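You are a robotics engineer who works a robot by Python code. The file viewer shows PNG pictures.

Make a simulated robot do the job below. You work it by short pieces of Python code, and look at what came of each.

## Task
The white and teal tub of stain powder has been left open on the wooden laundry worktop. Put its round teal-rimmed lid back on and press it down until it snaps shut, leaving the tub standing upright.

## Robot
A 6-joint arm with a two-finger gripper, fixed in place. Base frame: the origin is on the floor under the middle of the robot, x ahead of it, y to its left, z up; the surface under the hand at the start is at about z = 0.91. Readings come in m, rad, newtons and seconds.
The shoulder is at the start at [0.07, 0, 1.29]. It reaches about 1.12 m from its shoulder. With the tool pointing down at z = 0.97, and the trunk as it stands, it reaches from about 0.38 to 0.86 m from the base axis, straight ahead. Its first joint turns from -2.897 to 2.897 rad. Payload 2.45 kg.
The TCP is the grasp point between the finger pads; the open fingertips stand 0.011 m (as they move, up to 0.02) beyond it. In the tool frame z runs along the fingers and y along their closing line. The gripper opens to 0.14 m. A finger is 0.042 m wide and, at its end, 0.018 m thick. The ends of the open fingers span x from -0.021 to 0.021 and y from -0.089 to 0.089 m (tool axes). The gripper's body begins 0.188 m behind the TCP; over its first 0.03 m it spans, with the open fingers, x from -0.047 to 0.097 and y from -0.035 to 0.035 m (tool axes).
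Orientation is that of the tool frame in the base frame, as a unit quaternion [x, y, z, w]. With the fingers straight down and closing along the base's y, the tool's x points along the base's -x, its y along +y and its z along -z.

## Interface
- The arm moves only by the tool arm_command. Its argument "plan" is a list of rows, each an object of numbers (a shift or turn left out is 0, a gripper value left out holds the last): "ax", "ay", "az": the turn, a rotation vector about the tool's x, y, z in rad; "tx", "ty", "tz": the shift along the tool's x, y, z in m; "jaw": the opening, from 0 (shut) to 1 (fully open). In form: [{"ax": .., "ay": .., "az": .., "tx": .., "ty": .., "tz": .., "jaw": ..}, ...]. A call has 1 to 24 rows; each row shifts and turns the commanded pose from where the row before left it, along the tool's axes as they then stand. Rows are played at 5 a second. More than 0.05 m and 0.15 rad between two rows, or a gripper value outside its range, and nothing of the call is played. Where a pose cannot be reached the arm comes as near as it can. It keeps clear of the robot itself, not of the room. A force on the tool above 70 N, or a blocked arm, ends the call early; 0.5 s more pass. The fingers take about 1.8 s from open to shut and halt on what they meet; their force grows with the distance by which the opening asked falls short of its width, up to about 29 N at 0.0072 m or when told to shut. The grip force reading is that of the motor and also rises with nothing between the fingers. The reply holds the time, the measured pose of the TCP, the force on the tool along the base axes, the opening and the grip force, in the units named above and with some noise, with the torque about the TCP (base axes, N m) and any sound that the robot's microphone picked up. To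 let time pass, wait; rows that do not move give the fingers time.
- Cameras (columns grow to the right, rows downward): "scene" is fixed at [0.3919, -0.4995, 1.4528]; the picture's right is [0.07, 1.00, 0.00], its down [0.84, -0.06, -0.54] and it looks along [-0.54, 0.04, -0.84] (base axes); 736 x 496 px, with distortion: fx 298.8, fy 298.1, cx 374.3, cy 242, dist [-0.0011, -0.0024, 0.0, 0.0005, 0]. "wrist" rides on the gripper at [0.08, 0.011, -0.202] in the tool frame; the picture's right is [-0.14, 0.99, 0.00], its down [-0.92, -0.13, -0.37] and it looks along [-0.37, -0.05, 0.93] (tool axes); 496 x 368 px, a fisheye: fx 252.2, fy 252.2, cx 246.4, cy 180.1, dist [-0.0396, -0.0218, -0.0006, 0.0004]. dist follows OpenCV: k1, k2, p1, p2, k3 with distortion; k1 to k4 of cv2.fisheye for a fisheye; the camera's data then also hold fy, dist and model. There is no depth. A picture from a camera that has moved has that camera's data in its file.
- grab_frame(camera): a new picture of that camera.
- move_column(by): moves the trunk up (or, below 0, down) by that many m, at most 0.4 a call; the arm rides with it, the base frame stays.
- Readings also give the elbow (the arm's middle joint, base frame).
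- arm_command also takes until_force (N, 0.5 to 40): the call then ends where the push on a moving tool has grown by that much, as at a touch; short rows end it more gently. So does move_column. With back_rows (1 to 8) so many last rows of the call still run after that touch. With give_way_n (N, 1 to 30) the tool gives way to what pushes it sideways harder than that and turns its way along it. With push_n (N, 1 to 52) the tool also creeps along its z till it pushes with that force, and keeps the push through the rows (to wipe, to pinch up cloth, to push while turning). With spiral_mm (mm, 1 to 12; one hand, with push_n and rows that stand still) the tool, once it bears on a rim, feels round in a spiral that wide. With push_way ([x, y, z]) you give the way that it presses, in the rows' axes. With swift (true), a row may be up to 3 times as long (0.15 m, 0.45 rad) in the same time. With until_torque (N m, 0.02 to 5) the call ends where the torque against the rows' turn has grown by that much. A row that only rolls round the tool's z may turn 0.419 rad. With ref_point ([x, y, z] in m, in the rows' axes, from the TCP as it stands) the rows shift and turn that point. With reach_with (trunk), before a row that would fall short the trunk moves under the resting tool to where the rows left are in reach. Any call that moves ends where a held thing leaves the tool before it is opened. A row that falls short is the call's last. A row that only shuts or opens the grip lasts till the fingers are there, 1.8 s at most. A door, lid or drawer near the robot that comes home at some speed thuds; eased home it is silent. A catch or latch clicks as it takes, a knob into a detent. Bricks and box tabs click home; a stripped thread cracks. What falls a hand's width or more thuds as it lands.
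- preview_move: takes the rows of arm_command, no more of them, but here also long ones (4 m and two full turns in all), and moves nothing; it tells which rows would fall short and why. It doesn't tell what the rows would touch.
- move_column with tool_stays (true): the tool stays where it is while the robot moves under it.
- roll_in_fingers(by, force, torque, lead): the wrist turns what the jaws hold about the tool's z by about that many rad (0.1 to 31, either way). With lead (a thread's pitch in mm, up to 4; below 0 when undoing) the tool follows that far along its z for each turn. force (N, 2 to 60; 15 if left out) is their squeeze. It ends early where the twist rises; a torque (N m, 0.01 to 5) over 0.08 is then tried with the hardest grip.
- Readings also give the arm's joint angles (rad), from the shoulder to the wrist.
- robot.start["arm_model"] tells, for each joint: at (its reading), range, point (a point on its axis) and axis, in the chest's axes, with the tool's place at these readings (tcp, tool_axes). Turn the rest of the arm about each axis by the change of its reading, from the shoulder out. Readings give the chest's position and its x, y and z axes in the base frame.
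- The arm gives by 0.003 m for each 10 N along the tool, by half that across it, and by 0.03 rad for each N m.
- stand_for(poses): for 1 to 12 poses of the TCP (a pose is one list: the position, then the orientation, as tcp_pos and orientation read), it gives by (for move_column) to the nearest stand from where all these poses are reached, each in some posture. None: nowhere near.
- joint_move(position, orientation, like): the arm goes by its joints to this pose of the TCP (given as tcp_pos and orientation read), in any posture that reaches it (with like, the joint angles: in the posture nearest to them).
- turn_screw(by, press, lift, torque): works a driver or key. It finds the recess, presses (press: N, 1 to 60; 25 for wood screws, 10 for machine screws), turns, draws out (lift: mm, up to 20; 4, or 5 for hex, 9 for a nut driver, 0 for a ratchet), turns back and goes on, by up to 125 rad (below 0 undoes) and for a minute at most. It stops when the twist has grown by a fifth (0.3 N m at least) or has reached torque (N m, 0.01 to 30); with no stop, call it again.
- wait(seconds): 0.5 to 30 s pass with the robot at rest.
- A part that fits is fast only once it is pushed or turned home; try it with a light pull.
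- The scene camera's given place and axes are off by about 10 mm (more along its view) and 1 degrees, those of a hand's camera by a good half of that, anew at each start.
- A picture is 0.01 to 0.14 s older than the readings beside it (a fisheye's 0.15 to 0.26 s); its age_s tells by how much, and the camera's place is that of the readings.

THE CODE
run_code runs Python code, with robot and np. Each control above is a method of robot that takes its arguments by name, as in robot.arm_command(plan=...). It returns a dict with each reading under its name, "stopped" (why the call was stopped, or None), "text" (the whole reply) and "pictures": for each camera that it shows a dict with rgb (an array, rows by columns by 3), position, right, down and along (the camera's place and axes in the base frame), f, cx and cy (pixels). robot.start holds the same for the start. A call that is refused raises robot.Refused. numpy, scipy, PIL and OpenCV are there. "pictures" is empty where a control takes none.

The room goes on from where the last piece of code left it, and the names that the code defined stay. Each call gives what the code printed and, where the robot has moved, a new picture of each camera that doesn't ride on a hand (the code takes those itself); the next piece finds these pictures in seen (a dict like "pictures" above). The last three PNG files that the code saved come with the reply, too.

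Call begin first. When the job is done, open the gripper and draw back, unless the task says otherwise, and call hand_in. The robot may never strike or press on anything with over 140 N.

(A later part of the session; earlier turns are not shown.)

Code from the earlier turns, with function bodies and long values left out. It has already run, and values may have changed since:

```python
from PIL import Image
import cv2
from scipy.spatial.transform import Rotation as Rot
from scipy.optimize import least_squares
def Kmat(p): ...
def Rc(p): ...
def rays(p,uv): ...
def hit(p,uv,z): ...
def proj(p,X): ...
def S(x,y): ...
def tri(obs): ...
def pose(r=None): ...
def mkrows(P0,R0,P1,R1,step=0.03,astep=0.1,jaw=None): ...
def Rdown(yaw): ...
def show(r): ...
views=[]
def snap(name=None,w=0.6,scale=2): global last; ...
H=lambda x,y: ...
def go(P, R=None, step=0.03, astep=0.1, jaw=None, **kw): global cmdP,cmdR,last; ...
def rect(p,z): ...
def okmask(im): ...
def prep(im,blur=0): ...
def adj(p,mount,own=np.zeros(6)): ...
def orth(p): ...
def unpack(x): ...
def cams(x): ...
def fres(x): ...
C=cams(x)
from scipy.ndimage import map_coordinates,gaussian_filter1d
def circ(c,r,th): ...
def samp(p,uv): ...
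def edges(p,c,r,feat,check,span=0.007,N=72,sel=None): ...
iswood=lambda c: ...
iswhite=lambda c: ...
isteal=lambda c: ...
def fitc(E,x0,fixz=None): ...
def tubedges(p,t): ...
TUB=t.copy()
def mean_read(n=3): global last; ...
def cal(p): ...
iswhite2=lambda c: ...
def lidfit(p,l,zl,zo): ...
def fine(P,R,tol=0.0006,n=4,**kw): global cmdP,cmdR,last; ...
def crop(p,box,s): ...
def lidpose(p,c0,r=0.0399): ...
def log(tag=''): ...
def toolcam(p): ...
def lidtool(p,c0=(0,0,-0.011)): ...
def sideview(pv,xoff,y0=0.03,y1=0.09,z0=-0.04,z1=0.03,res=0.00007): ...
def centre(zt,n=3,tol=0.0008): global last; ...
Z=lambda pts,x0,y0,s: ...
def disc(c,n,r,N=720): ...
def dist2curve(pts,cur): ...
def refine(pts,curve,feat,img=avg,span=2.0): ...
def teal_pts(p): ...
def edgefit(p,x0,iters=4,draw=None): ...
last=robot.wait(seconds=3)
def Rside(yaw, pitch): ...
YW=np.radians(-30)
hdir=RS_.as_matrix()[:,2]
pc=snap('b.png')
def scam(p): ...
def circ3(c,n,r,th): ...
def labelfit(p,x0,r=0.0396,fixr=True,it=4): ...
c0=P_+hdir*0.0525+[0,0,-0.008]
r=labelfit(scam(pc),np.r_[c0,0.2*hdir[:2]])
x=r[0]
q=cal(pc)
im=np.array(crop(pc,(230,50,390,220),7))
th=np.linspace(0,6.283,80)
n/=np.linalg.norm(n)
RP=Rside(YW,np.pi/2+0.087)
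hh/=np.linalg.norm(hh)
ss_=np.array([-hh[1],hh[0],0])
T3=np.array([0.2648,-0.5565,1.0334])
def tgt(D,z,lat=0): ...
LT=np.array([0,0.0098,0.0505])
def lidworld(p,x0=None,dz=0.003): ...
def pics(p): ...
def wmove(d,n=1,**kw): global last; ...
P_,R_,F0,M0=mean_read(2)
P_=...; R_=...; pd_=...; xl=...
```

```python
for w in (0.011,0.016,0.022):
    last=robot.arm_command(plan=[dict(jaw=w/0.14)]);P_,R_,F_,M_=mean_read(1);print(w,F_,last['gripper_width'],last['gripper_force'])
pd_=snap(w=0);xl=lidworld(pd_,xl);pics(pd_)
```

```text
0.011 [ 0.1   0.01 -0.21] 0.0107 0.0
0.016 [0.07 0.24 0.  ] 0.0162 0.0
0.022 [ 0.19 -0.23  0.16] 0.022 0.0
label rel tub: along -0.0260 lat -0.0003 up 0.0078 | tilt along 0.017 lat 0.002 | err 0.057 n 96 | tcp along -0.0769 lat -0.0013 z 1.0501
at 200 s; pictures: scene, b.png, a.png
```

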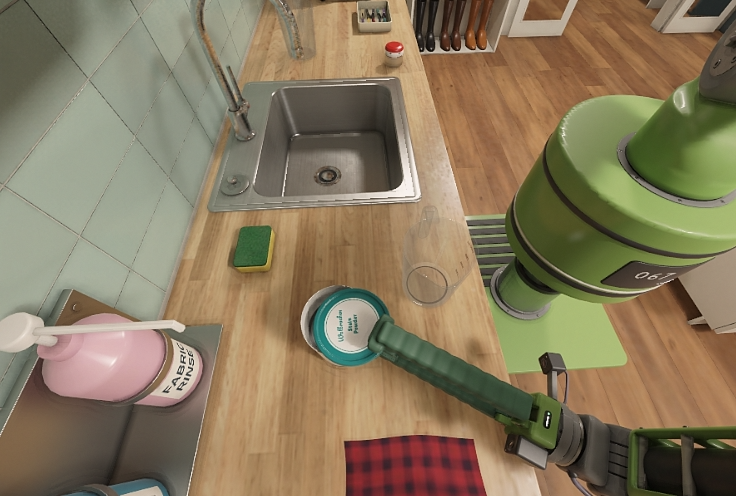

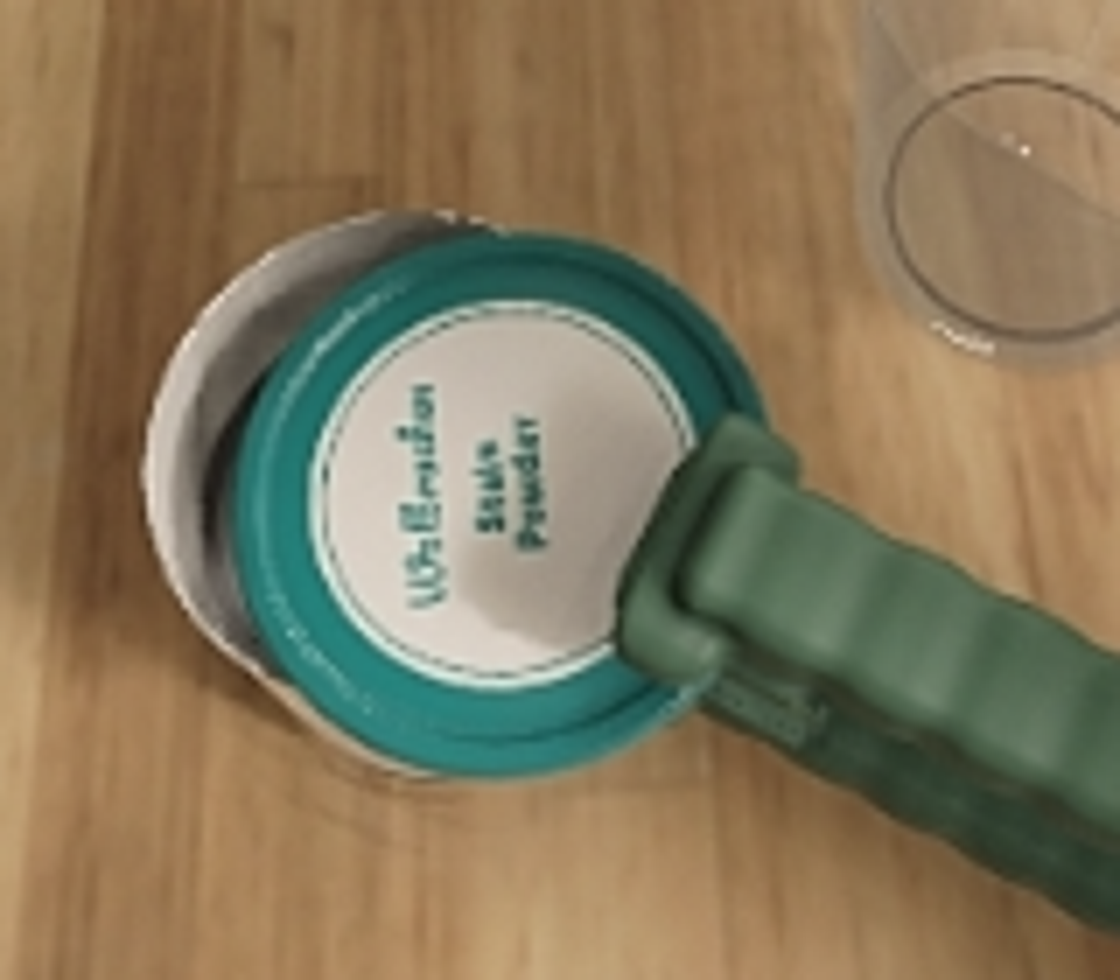

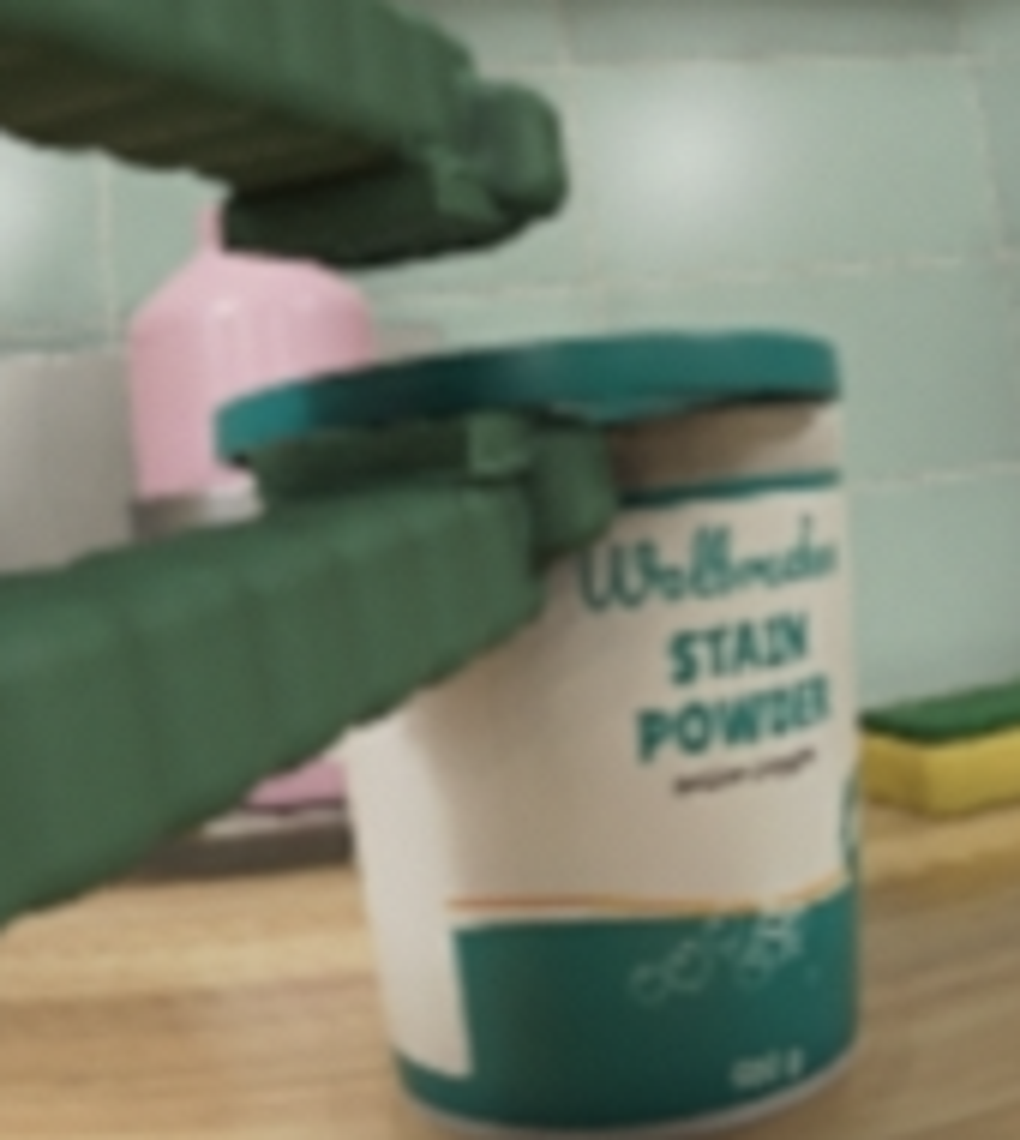

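```python
for w in (0.029,0.036,0.043,0.050,0.057):
    last=robot.arm_command(plan=[dict(jaw=w/0.14)])
    pd_=snap(w=0.5);print(w,end=' ');xl=lidworld(pd_,xl)
    if (xl[:3]-T3)@hh<-0.030: break
pics(pd_)
```

```text
0.029 label rel tub: along -0.0263 lat -0.0004 up 0.0066 | tilt along -0.028 lat 0.004 | err 0.074 n 96 | tcp along -0.0769 lat -0.0013 z 1.0501
0.036 label rel tub: along -0.0266 lat -0.0003 up 0.0058 | tilt along -0.079 lat 0.006 | err 0.066 n 95 | tcp along -0.0769 lat -0.0013 z 1.0501
0.043 label rel tub: along -0.0270 lat -0.0003 up 0.0054 | tilt along -0.125 lat -0.000 | err 0.074 n 96 | tcp along -0.0769 lat -0.0013 z 1.0501
0.05 label rel tub: along -0.0272 lat -0.0002 up 0.0052 | tilt along -0.149 lat -0.004 | err 0.062 n 96 | tcp along -0.0769 lat -0.0013 z 1.0501
0.057 label rel tub: along -0.0271 lat -0.0003 up 0.0051 | tilt along -0.147 lat -0.002 | err 0.068 n 96 | tcp along -0.0769 lat -0.0013 z 1.0501
at 206 s; pictures: scene, b.png, a.png
```

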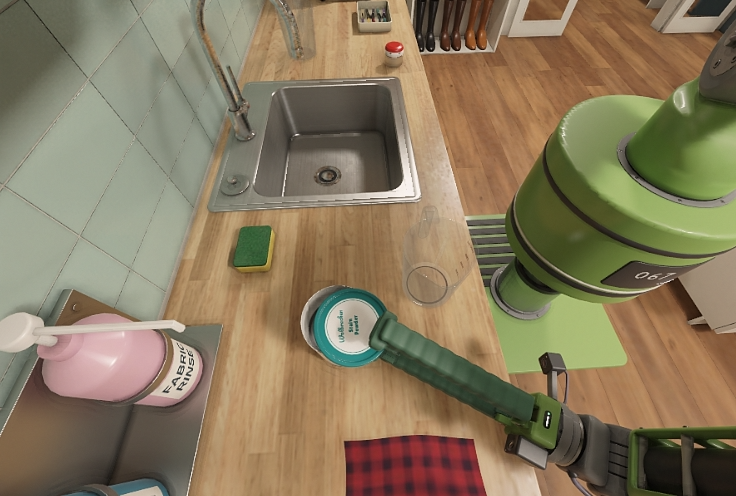

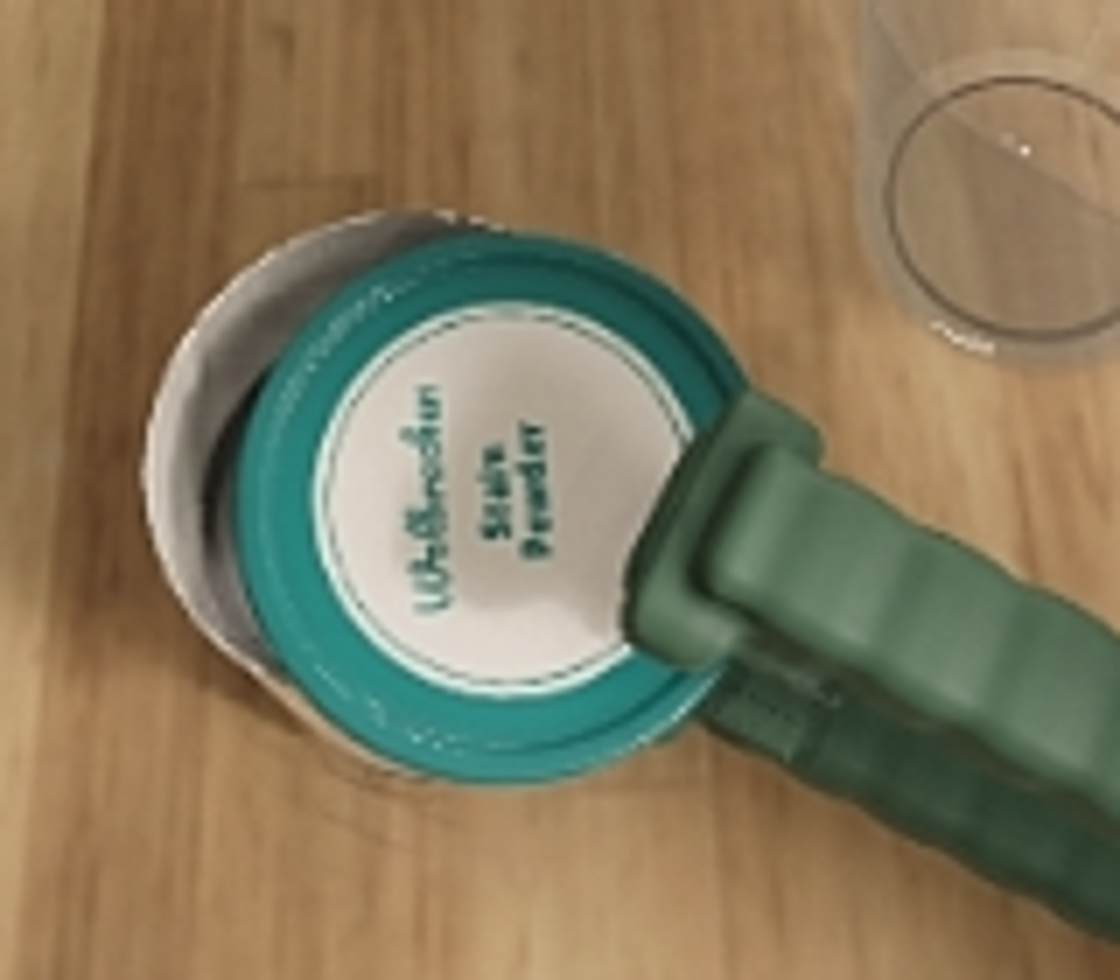

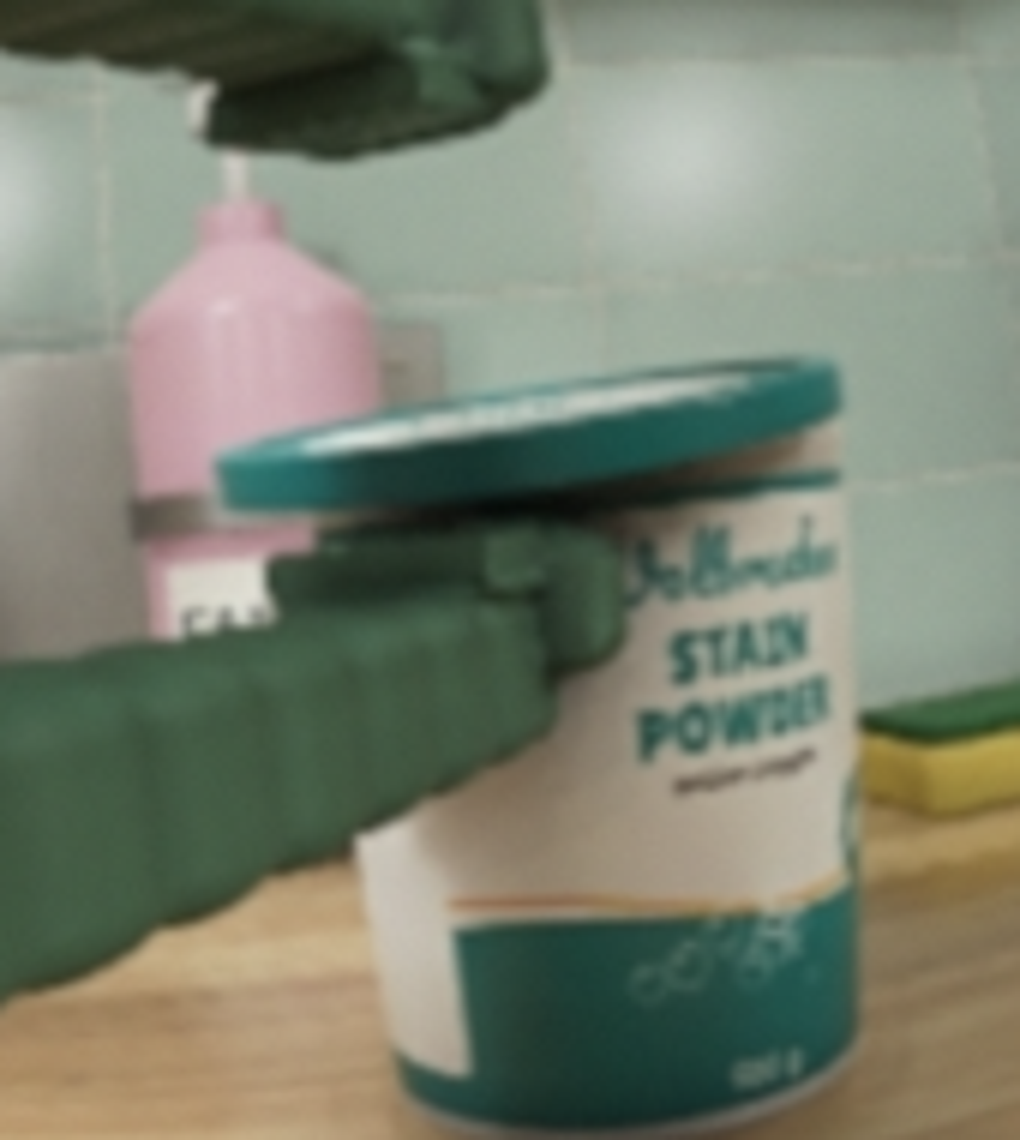

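```python
wmove([0,0,-0.002],2)
wmove(-0.036*hh,12)
pd_=snap(w=0.5);xl=lidworld(pd_,xl)
last=robot.arm_command(plan=[dict(jaw=0.03/0.14)])
go(tgt(0.107,1.0535),RP,step=0.002)
pd_=snap(w=0.5);xl=lidworld(pd_,xl);pics(pd_)
```

```text
label rel tub: along -0.0270 lat -0.0003 up 0.0047 | tilt along -0.151 lat 0.003 | err 0.066 n 120 | tcp along -0.1131 lat 0.0005 z 1.0487
label rel tub: along -0.0270 lat -0.0003 up 0.0046 | tilt along -0.150 lat 0.003 | err 0.065 n 120 | tcp along -0.1065 lat 0.0007 z 1.0526
at 212 s; pictures: scene, b.png, a.png
```

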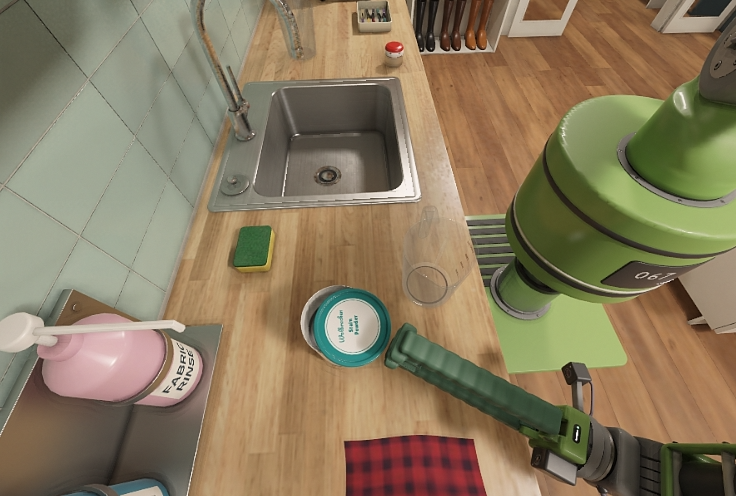

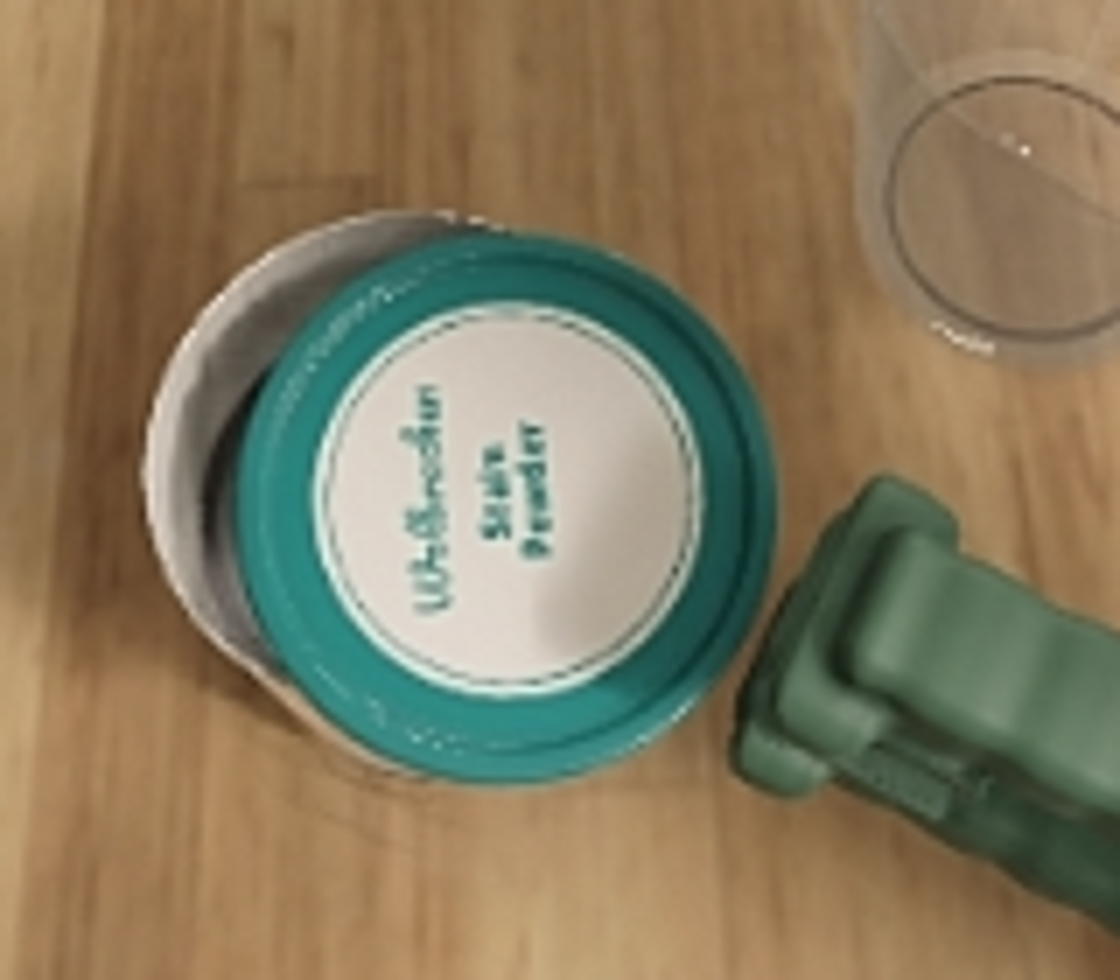

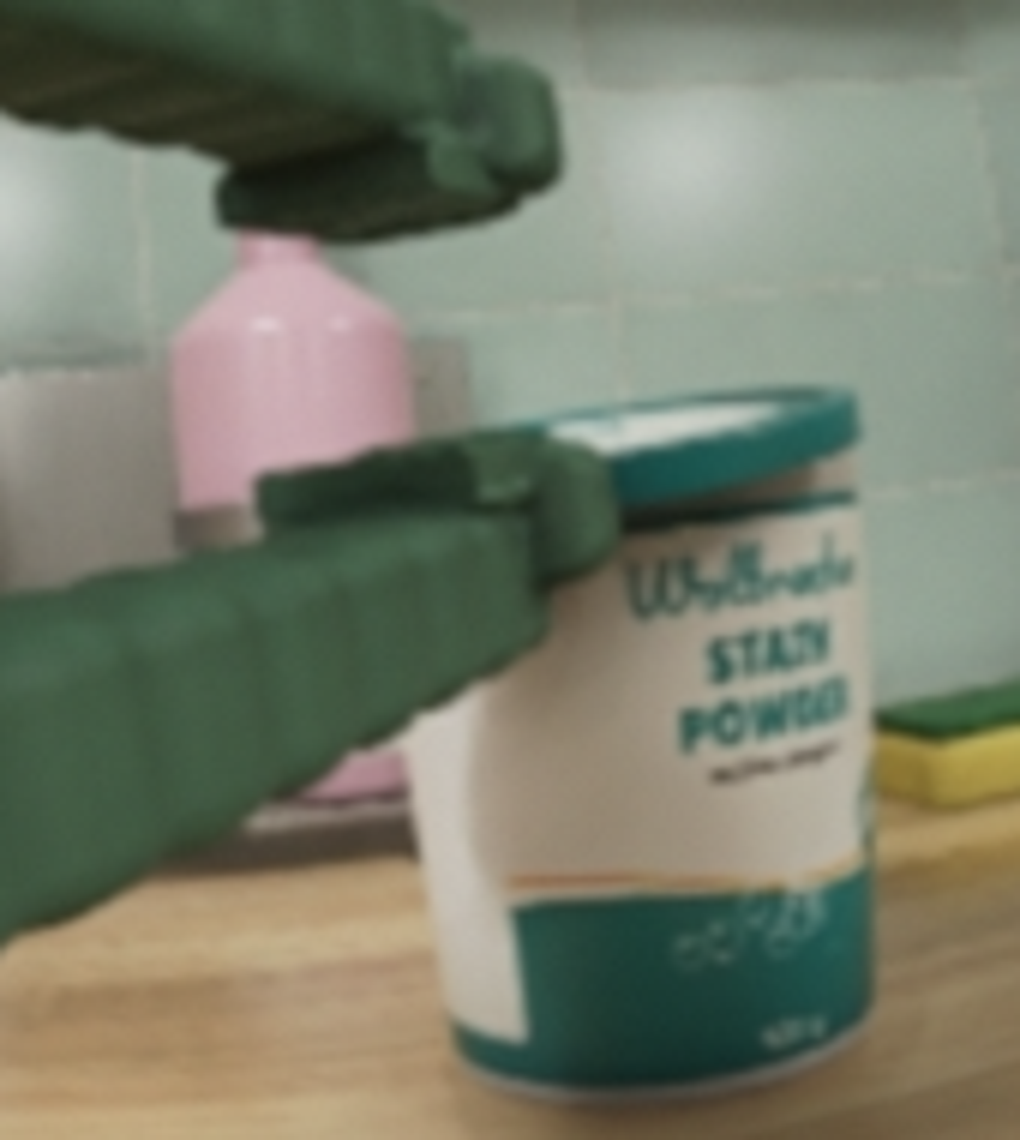

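```python
wmove(0.005*hh+[0,0,0.0005],4)
pd_=snap(w=0.5);xl=lidworld(pd_,xl)
for i in range(4):
    wmove(0.004*hh+[0,0,0.0005],5)
    pd_=snap(w=0.5);xl=lidworld(pd_,xl+np.r_[0.003*hh,0,0]);print('   F',last['mean force'])
    if abs((xl[:3]-T3)@ss_)>0.003 or xl[3:]@hh[:2]<-0.2: break
pics(pd_)
```

```text
label rel tub: along -0.0250 lat -0.0005 up 0.0053 | tilt along -0.139 lat -0.010 | err 0.066 n 120 | tcp along -0.1018 lat -0.0002 z 1.0546
label rel tub: along -0.0210 lat -0.0002 up 0.0054 | tilt along -0.131 lat -0.002 | err 0.073 n 120 | tcp along -0.0969 lat 0.0010 z 1.0537
   F [0.09, 0.03, -0.17]
label rel tub: along -0.0167 lat -0.0005 up 0.0055 | tilt along -0.130 lat 0.002 | err 0.074 n 120 | tcp along -0.0923 lat 0.0007 z 1.0557
   F [-0.61, 0.28, 0.27]
label rel tub: along -0.0132 lat -0.0003 up 0.0059 | tilt along -0.123 lat -0.001 | err 0.076 n 120 | tcp along -0.0897 lat -0.0003 z 1.0543
   F [-0.13, 0.34, -0.2]
label rel tub: along -0.0093 lat -0.0002 up 0.0056 | tilt along -0.111 lat 0.003 | err 0.073 n 120 | tcp along -0.0862 lat 0.0005 z 1.0553
   F [-0.25, 0.04, 0.01]
at 221 s; pictures: scene, b.png, a.png
```

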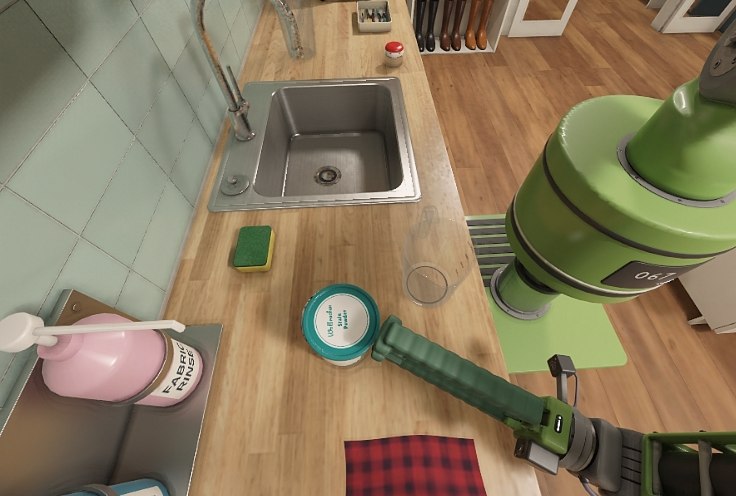

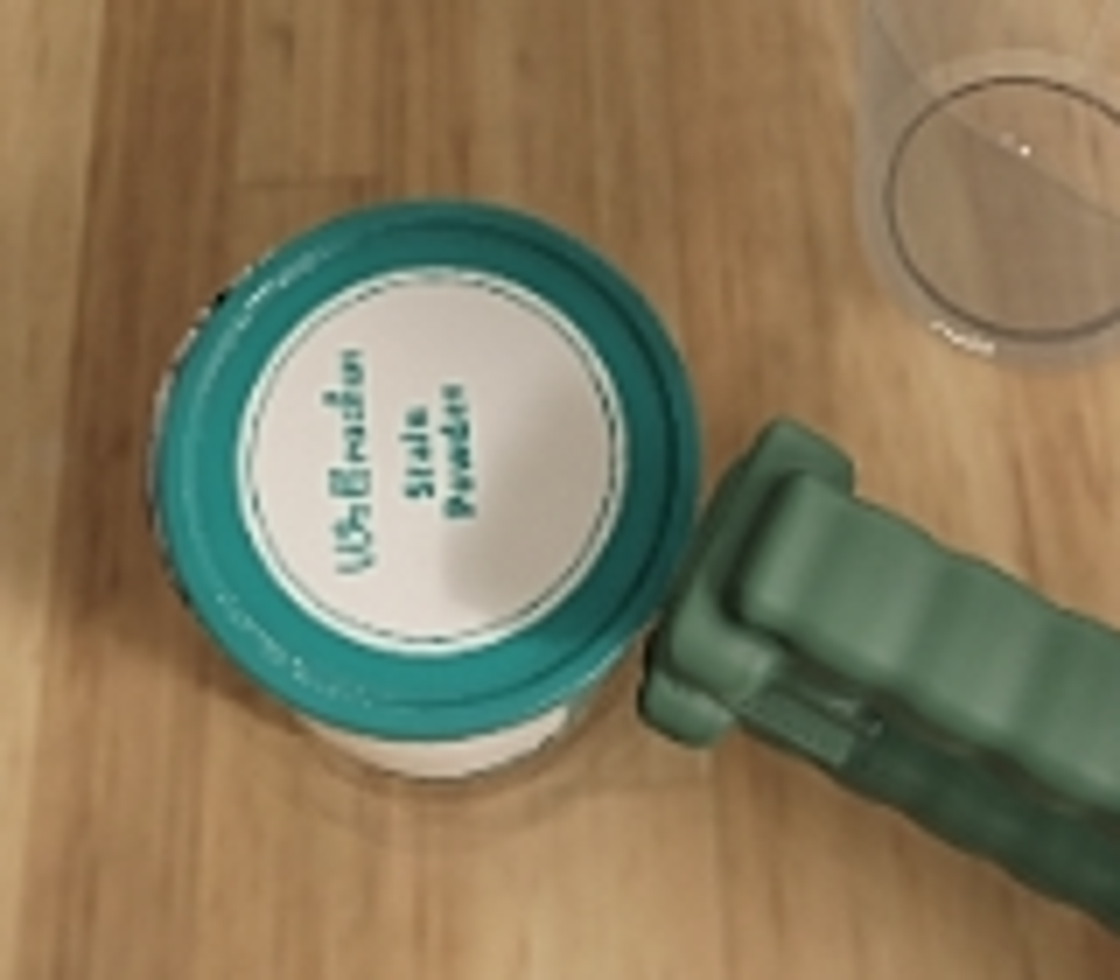

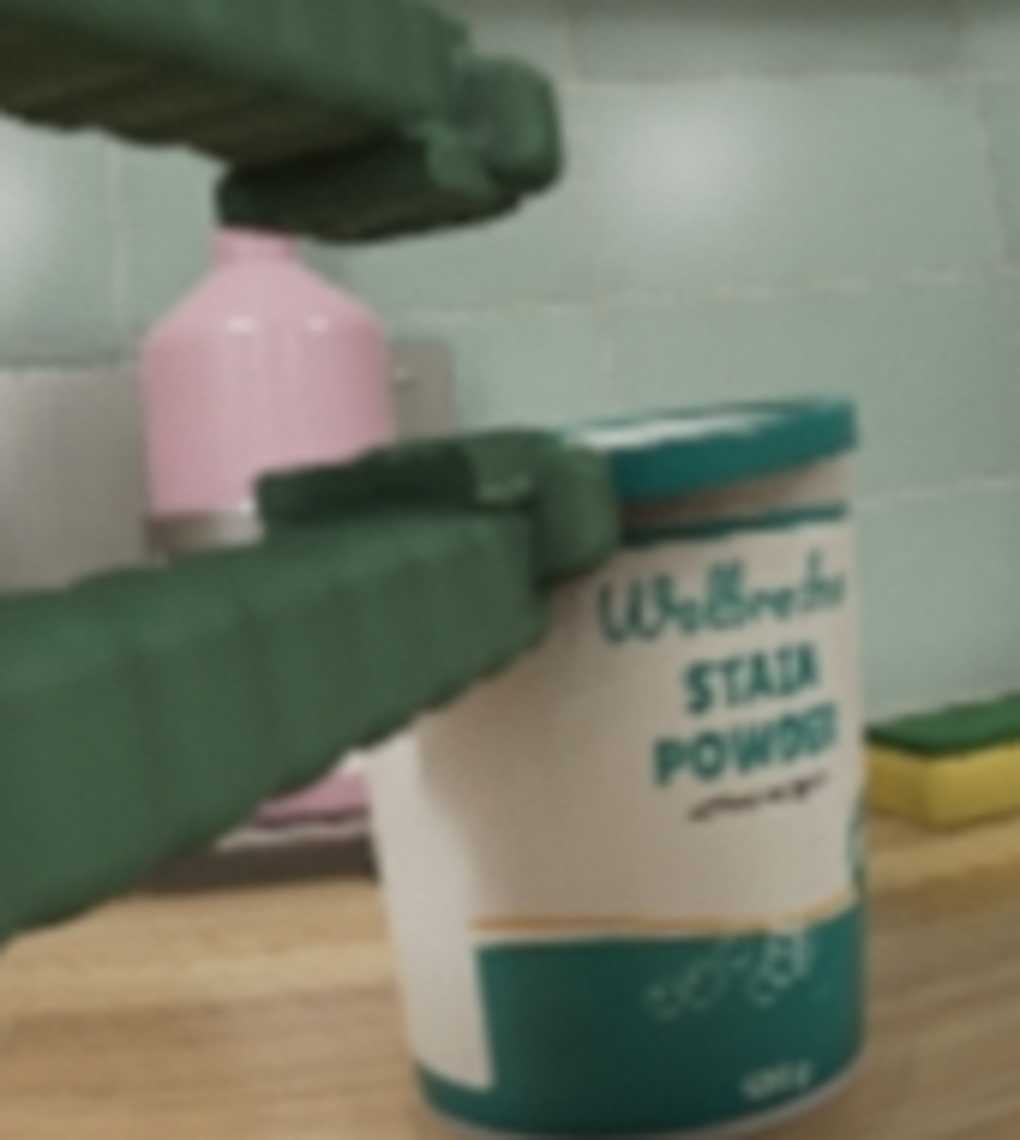

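```python
def basefit(p):
    q=scam(p)
    e=edges(q,np.array([0.2648,-0.5565,0.915]),0.0455,lambda c:-c[:,2],lambda i,o:True,span=0.006,N=120,sel=lambda a:(a<0.25 or a>2*np.pi-0.5))
    Q=hit(q,e,0.915);return np.median(np.linalg.norm(Q[:,:2]-T3[:2],axis=1)).round(4)
print(basefit(pd_),basefit(views[2]))
for i in range(7):
    wmove(0.0015*hh+[0,0,0.0003],3)
    pd_=snap(w=1.0);xl=lidworld(pd_,xl+np.r_[0.001*hh,0,0]);F=np.array(last['mean force']);print('   F',F,'base',basefit(pd_),[l for l in last['text'].split('\n') if 'sound' in l or 'heard' in l])
    if -F@hh>0.7 or (xl[:3]-T3)@hh>-0.0002 or abs(xl[3:]@hh[:2])<0.02: break
pics(pd_)
```

```text
0.0455 0.0454
label rel tub: along -0.0070 lat -0.0002 up 0.0055 | tilt along -0.105 lat 0.001 | err 0.088 n 120 | tcp along -0.0832 lat 0.0011 z 1.0555
   F [ 0.23 -0.02 -0.03] base 0.0455 []
label rel tub: along -0.0063 lat -0.0001 up 0.0059 | tilt along -0.097 lat -0.007 | err 0.071 n 120 | tcp along -0.0827 lat -0.0002 z 1.0554
   F [-0.01 -0.02 -0.22] base 0.0455 []
label rel tub: along -0.0043 lat -0.0002 up 0.0051 | tilt along -0.096 lat 0.007 | err 0.081 n 120 | tcp along -0.0806 lat 0.0002 z 1.0568
   F [-0.08 -0.01  0.09] base 0.0454 []
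label rel tub: along -0.0028 lat 0.0000 up 0.0054 | tilt along -0.091 lat -0.002 | err 0.065 n 120 | tcp along -0.0795 lat 0.0007 z 1.0568
   F [-0.02 -0.07 -0.02] base 0.0455 []
label rel tub: along -0.0012 lat -0.0002 up 0.0050 | tilt along -0.078 lat -0.016 | err 0.065 n 118 | tcp along -0.0779 lat 0.0001 z 1.0582
   F [-0.03  0.24  0.22] base 0.0454 []
label rel tub: along 0.0004 lat 0.0002 up 0.0016 | tilt along -0.001 lat -0.000 | err 0.087 n 116 | tcp along -0.0780 lat -0.0006 z 1.0580
   F [-0.25 -0.01 -0.03] base 0.0454 []
at 232 s; pictures: scene, b.png, a.png
```

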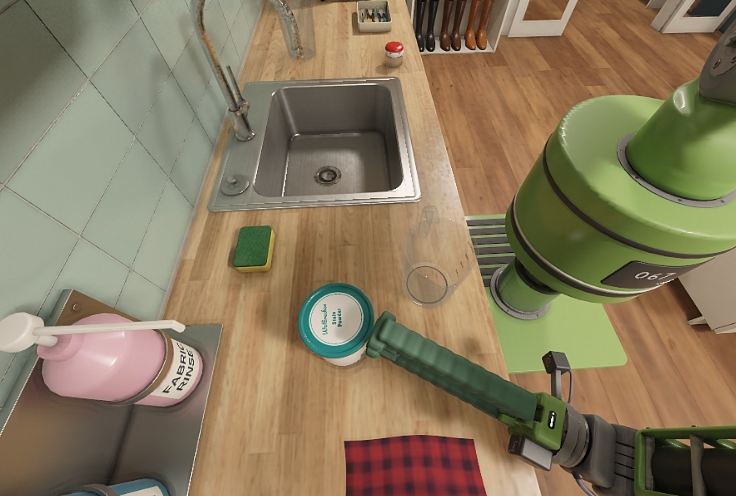

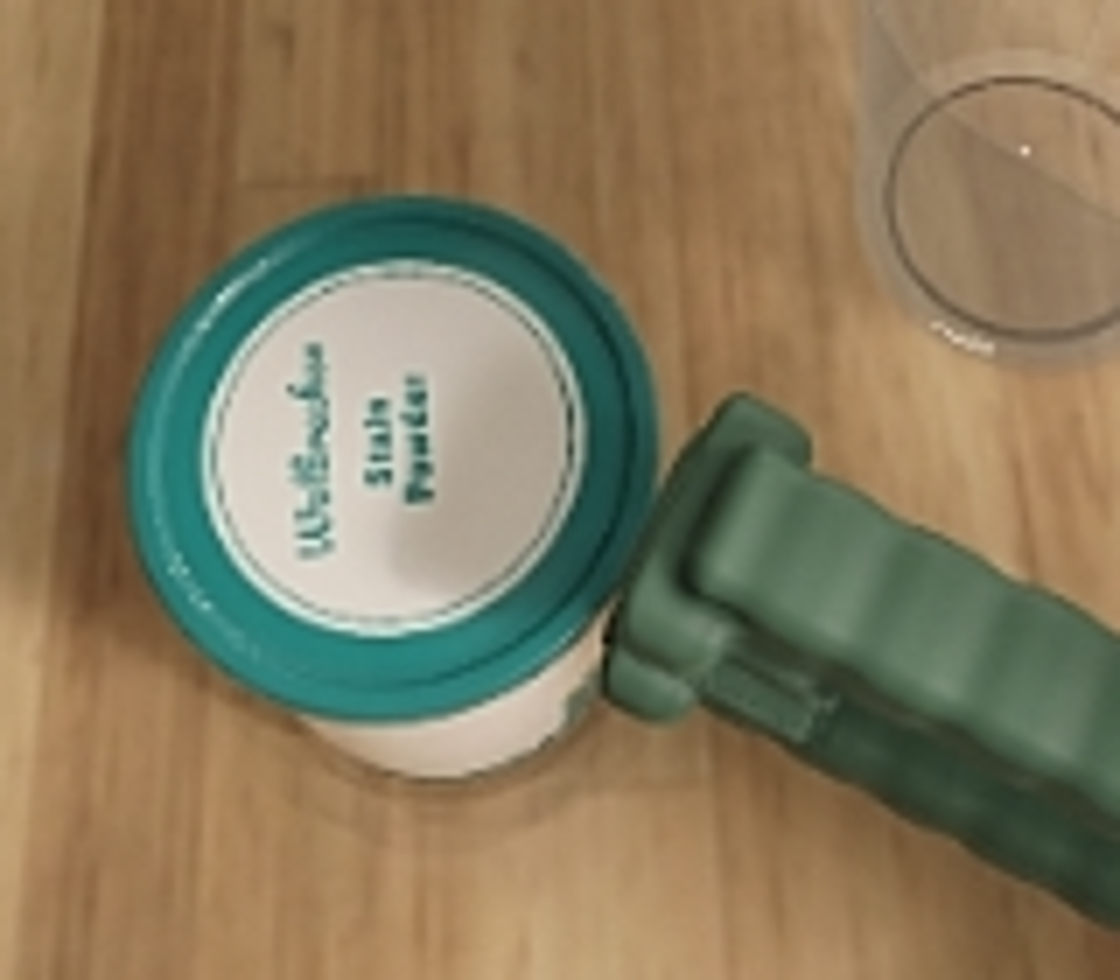

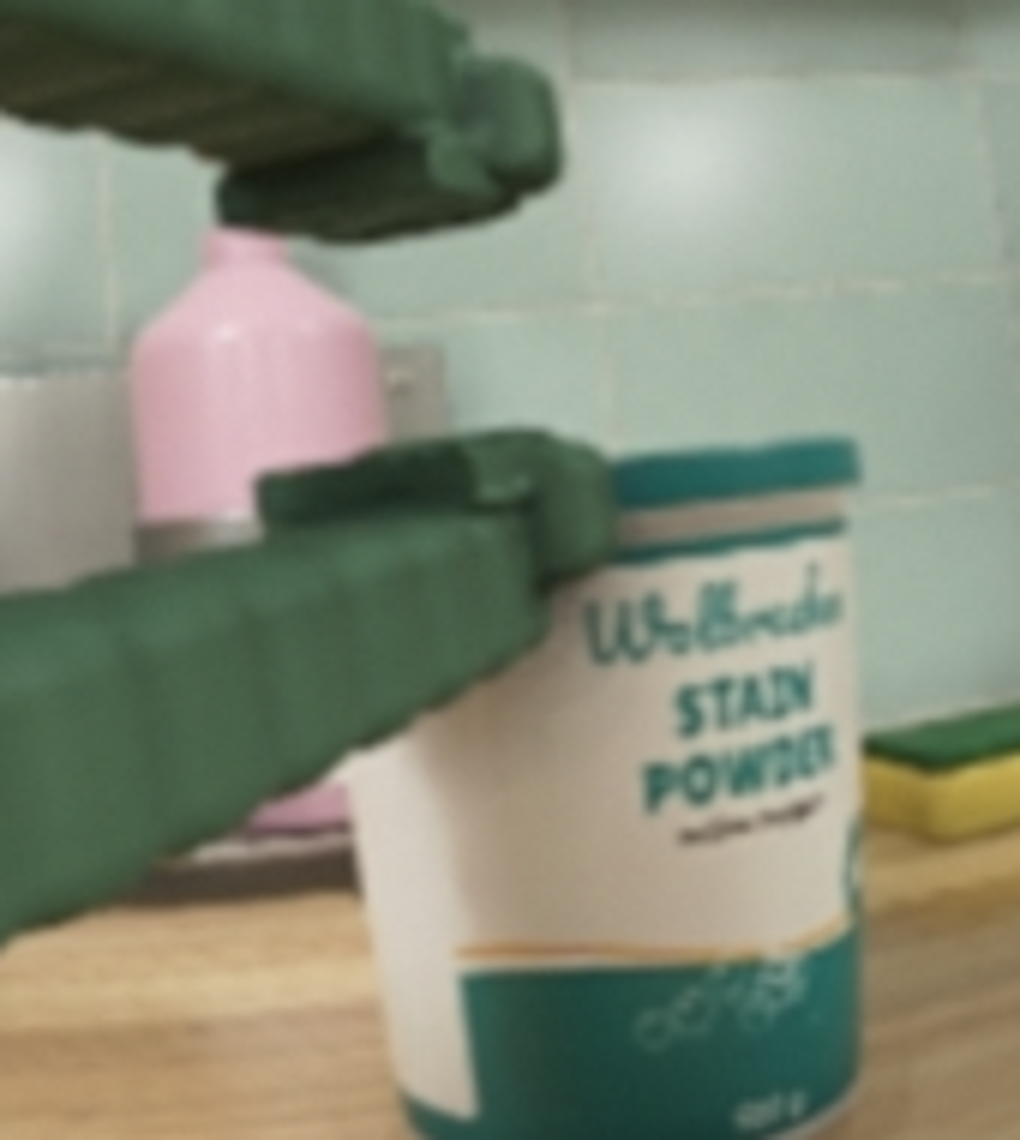

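```python
wmove(-0.05*hh,10)
pd_=snap(w=0.5);xl=lidworld(pd_,xl);pbefore=pd_;pics(pd_)
go([0.37,-0.43,1.085],RP,jaw=0.0)
RD=Rdown(YW)
go([0.37,-0.45,1.085],RD,astep=0.08);show(last)
go([0.2648,-0.5565,1.08],RD,step=0.015);show(last)
fine([0.2648,-0.5565,1.068],RD,tol=0.001,n=3)
pe=snap('c.png')
```

```text
label rel tub: along 0.0003 lat 0.0002 up 0.0017 | tilt along -0.004 lat -0.000 | err 0.091 n 118 | tcp along -0.1263 lat 0.0008 z 1.0575
{'time_s': 240.5, 'tcp_pos': [0.3701, -0.4516, 1.084], 'orientation': [0.258, 0.966, 0.0, -0.002], 'contact_force': [-0.6, -0.3, 0.5], 'moment': [-0.01, -0.01, -0.01], 'gripper_width': 0.0, 'gripper_force': 26.6, 'stopped': None}
{'time_s': 243.0, 'tcp_pos': [0.2647, -0.5551, 1.0798], 'orientation': [0.258, 0.966, 0.002, -0.001], 'contact_force': [1.0, 0.8, -0.8], 'moment': [0.0, 0.02, 0.02], 'gripper_width': 0.0, 'gripper_force': 27.3, 'stopped': None}
err mm [-1.8 -0.7 -0.7] rot [ 0.0058 -0.0016  0.0047] F [-0.25 -0.19 -0.28]
at 248 s; pictures: scene, b.png, a.png, c.png
```

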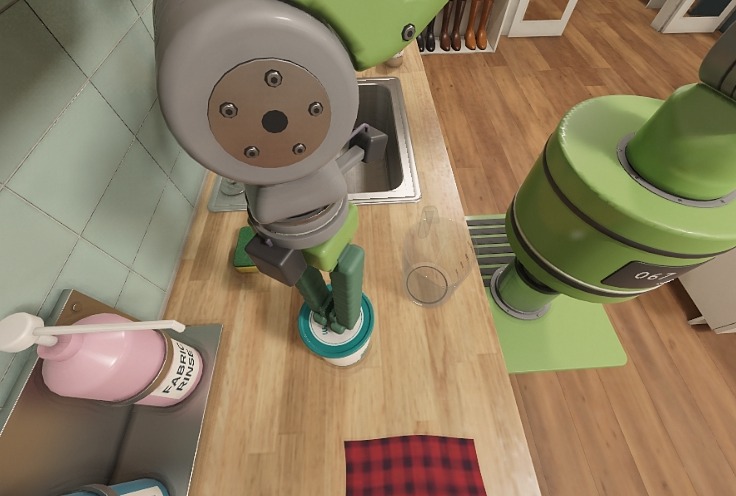

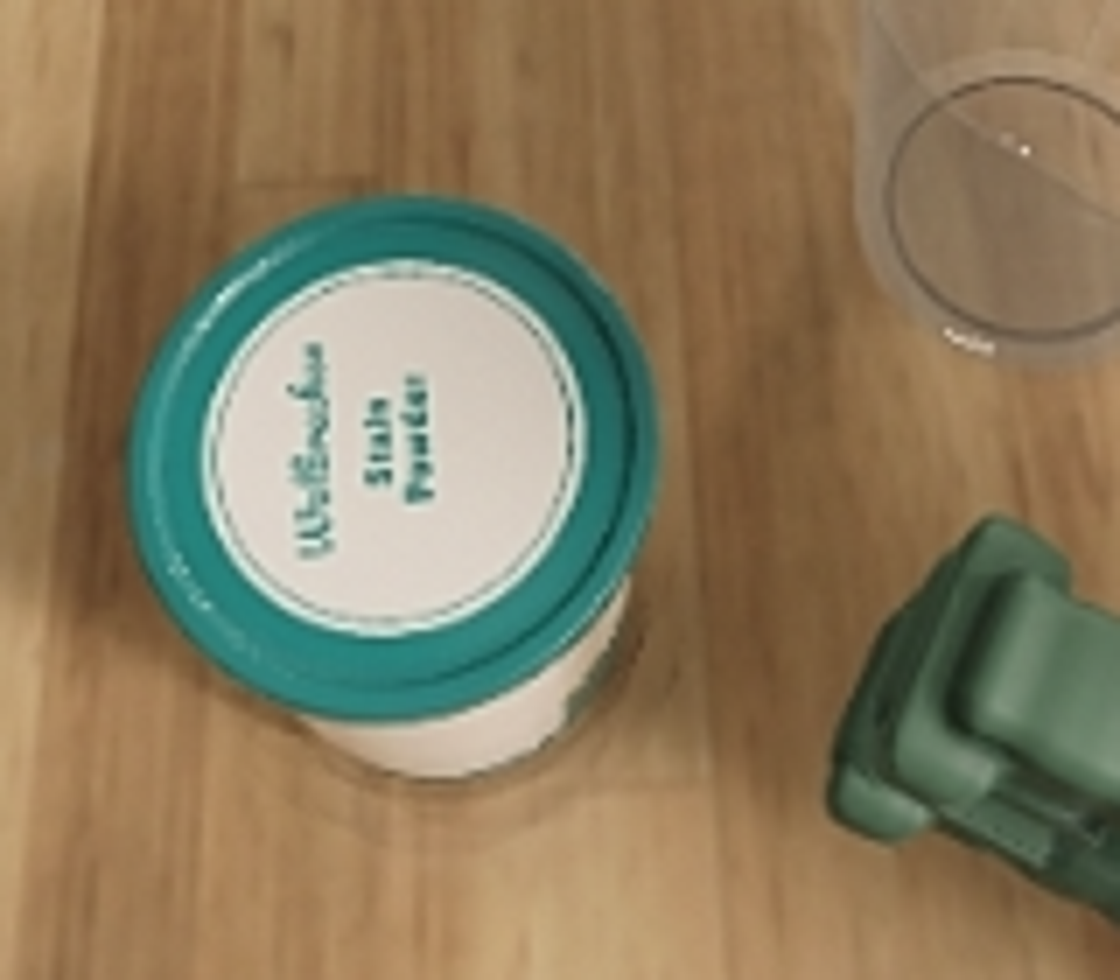

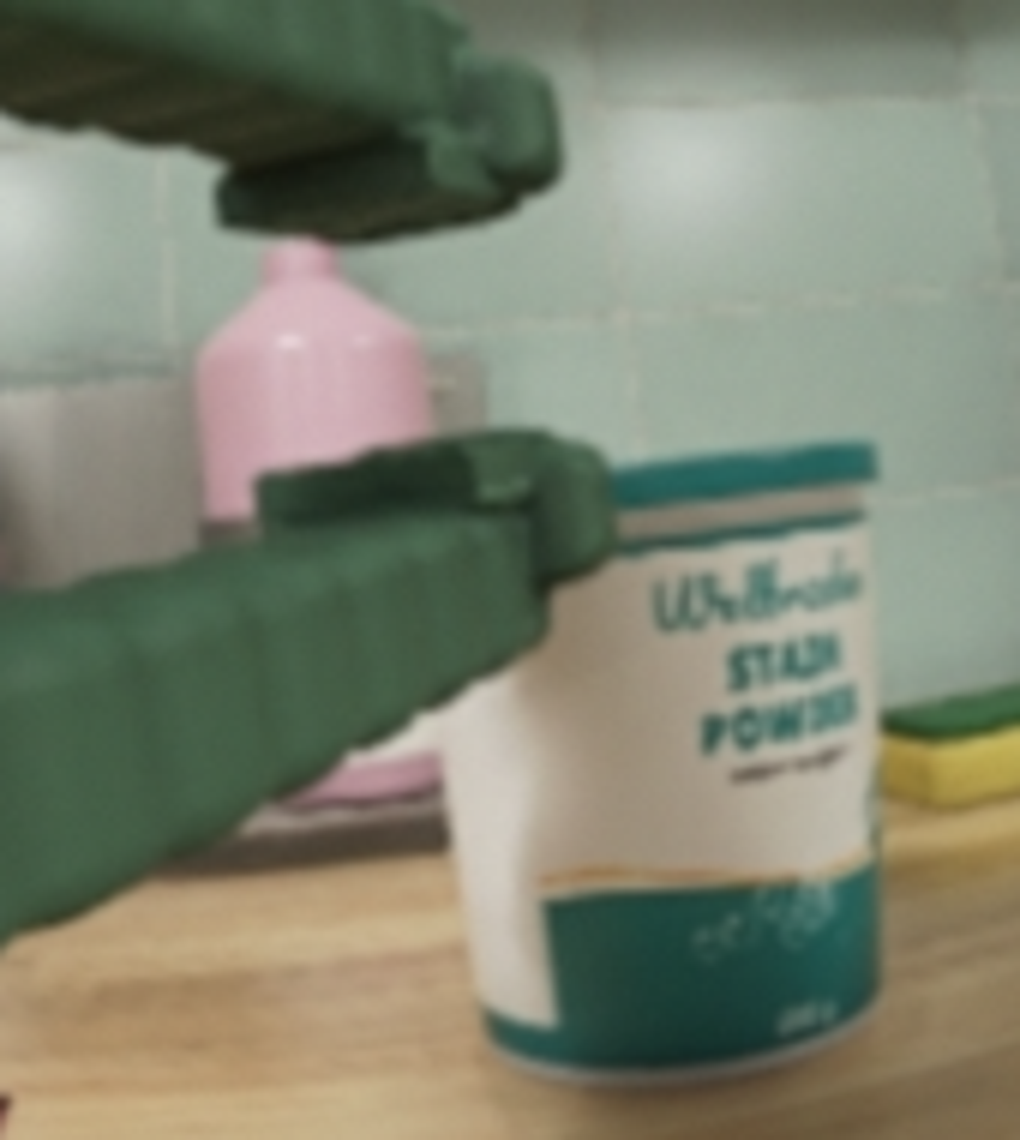

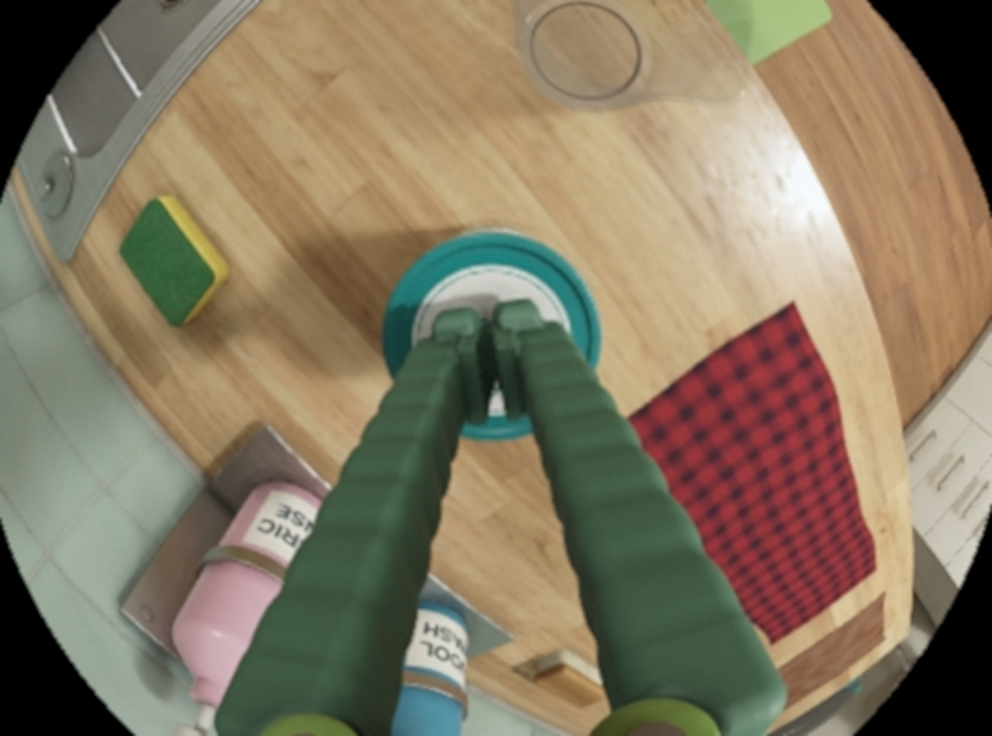

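```python
known=('time_s','tcp_pos','orientation','contact_force','mean force','moment','gripper_','joint','elbow','trunk','chest')
def extra(r): return [l for l in r['text'].split('\n') if not l.startswith(known)]
last=robot.arm_command(plan=[dict(tz=0.001)]*16,until_force=3);print(last['tcp_pos'],extra(last))
snapped=False
for i in range(16):
    last=robot.arm_command(plan=[dict(tz=0.0005)]*2);ex=extra(last)
    P_,R_,F_,M_=mean_read(1);ex+=extra(last);print(P_,F_,M_,ex)
    if any('click' in l or 'snap' in l for l in ex): snapped=True;break
    if F_[2]>42 or np.hypot(F_[0],F_[1])>9: break
pf=snap('c.png',w=0)
```

```text
[0.2646, -0.5551, 1.0578] ['heard: snap', "stopped in row 13: the force on the tool changed by as much as was asked; the commanded pose now lies on the row's line, as far along as the tool got"]
[ 0.2646 -0.5551  1.0576] [0.05 0.59 4.45] [ 0.04  0.01 -0.02] []
[ 0.2646 -0.5552  1.0575] [-0.19  0.41  6.83] [0.01 0.02 0.01] []
[ 0.2645 -0.5552  1.0575] [1.97 0.86 8.88] [ 0.04 -0.02  0.03] []
[ 0.2645 -0.5552  1.0575] [1.87 0.56 8.8 ] [ 0.04 -0.01  0.01] []
[ 0.2645 -0.5553  1.0574] [-0.15  1.21 10.87] [ 0.05 -0.02  0.02] []
[ 0.2645 -0.5553  1.0574] [-0.58  1.62 13.42] [ 0.1   0.02 -0.03] []
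[ 0.2645 -0.5553  1.0573] [-0.21  1.86 14.86] [0.07 0.02 0.05] []
[ 0.2645 -0.5553  1.0573] [-0.56  1.73 17.42] [ 0.08 -0.01 -0.01] []
[ 0.2645 -0.5553  1.0573] [-0.04  2.53 19.65] [0.07 0.01 0.01] []
[ 0.2639 -0.5553  1.0585] [-0.77  3.21 22.12] [ 0.13  0.05 -0.01] []
[ 0.2639 -0.5553  1.0585] [-0.76  3.37 24.36] [0.11 0.06 0.02] []
[ 0.264  -0.5554  1.0585] [-0.53  3.41 26.18] [ 0.13  0.01 -0.01] []
[ 0.264  -0.5554  1.0585] [-1.04  3.52 28.67] [ 0.16  0.05 -0.03] []
[ 0.2639 -0.5554  1.0585] [ 1.54  3.8  30.37] [ 0.15 -0.04 -0.01] []
[ 0.264  -0.5554  1.0584] [-0.99  4.43 32.65] [ 0.16  0.03 -0.02] []
[ 0.264  -0.5555  1.0584] [-0.79  4.47 34.33] [ 0.17  0.   -0.02] []
at 267 s; pictures: scene, c.png
```

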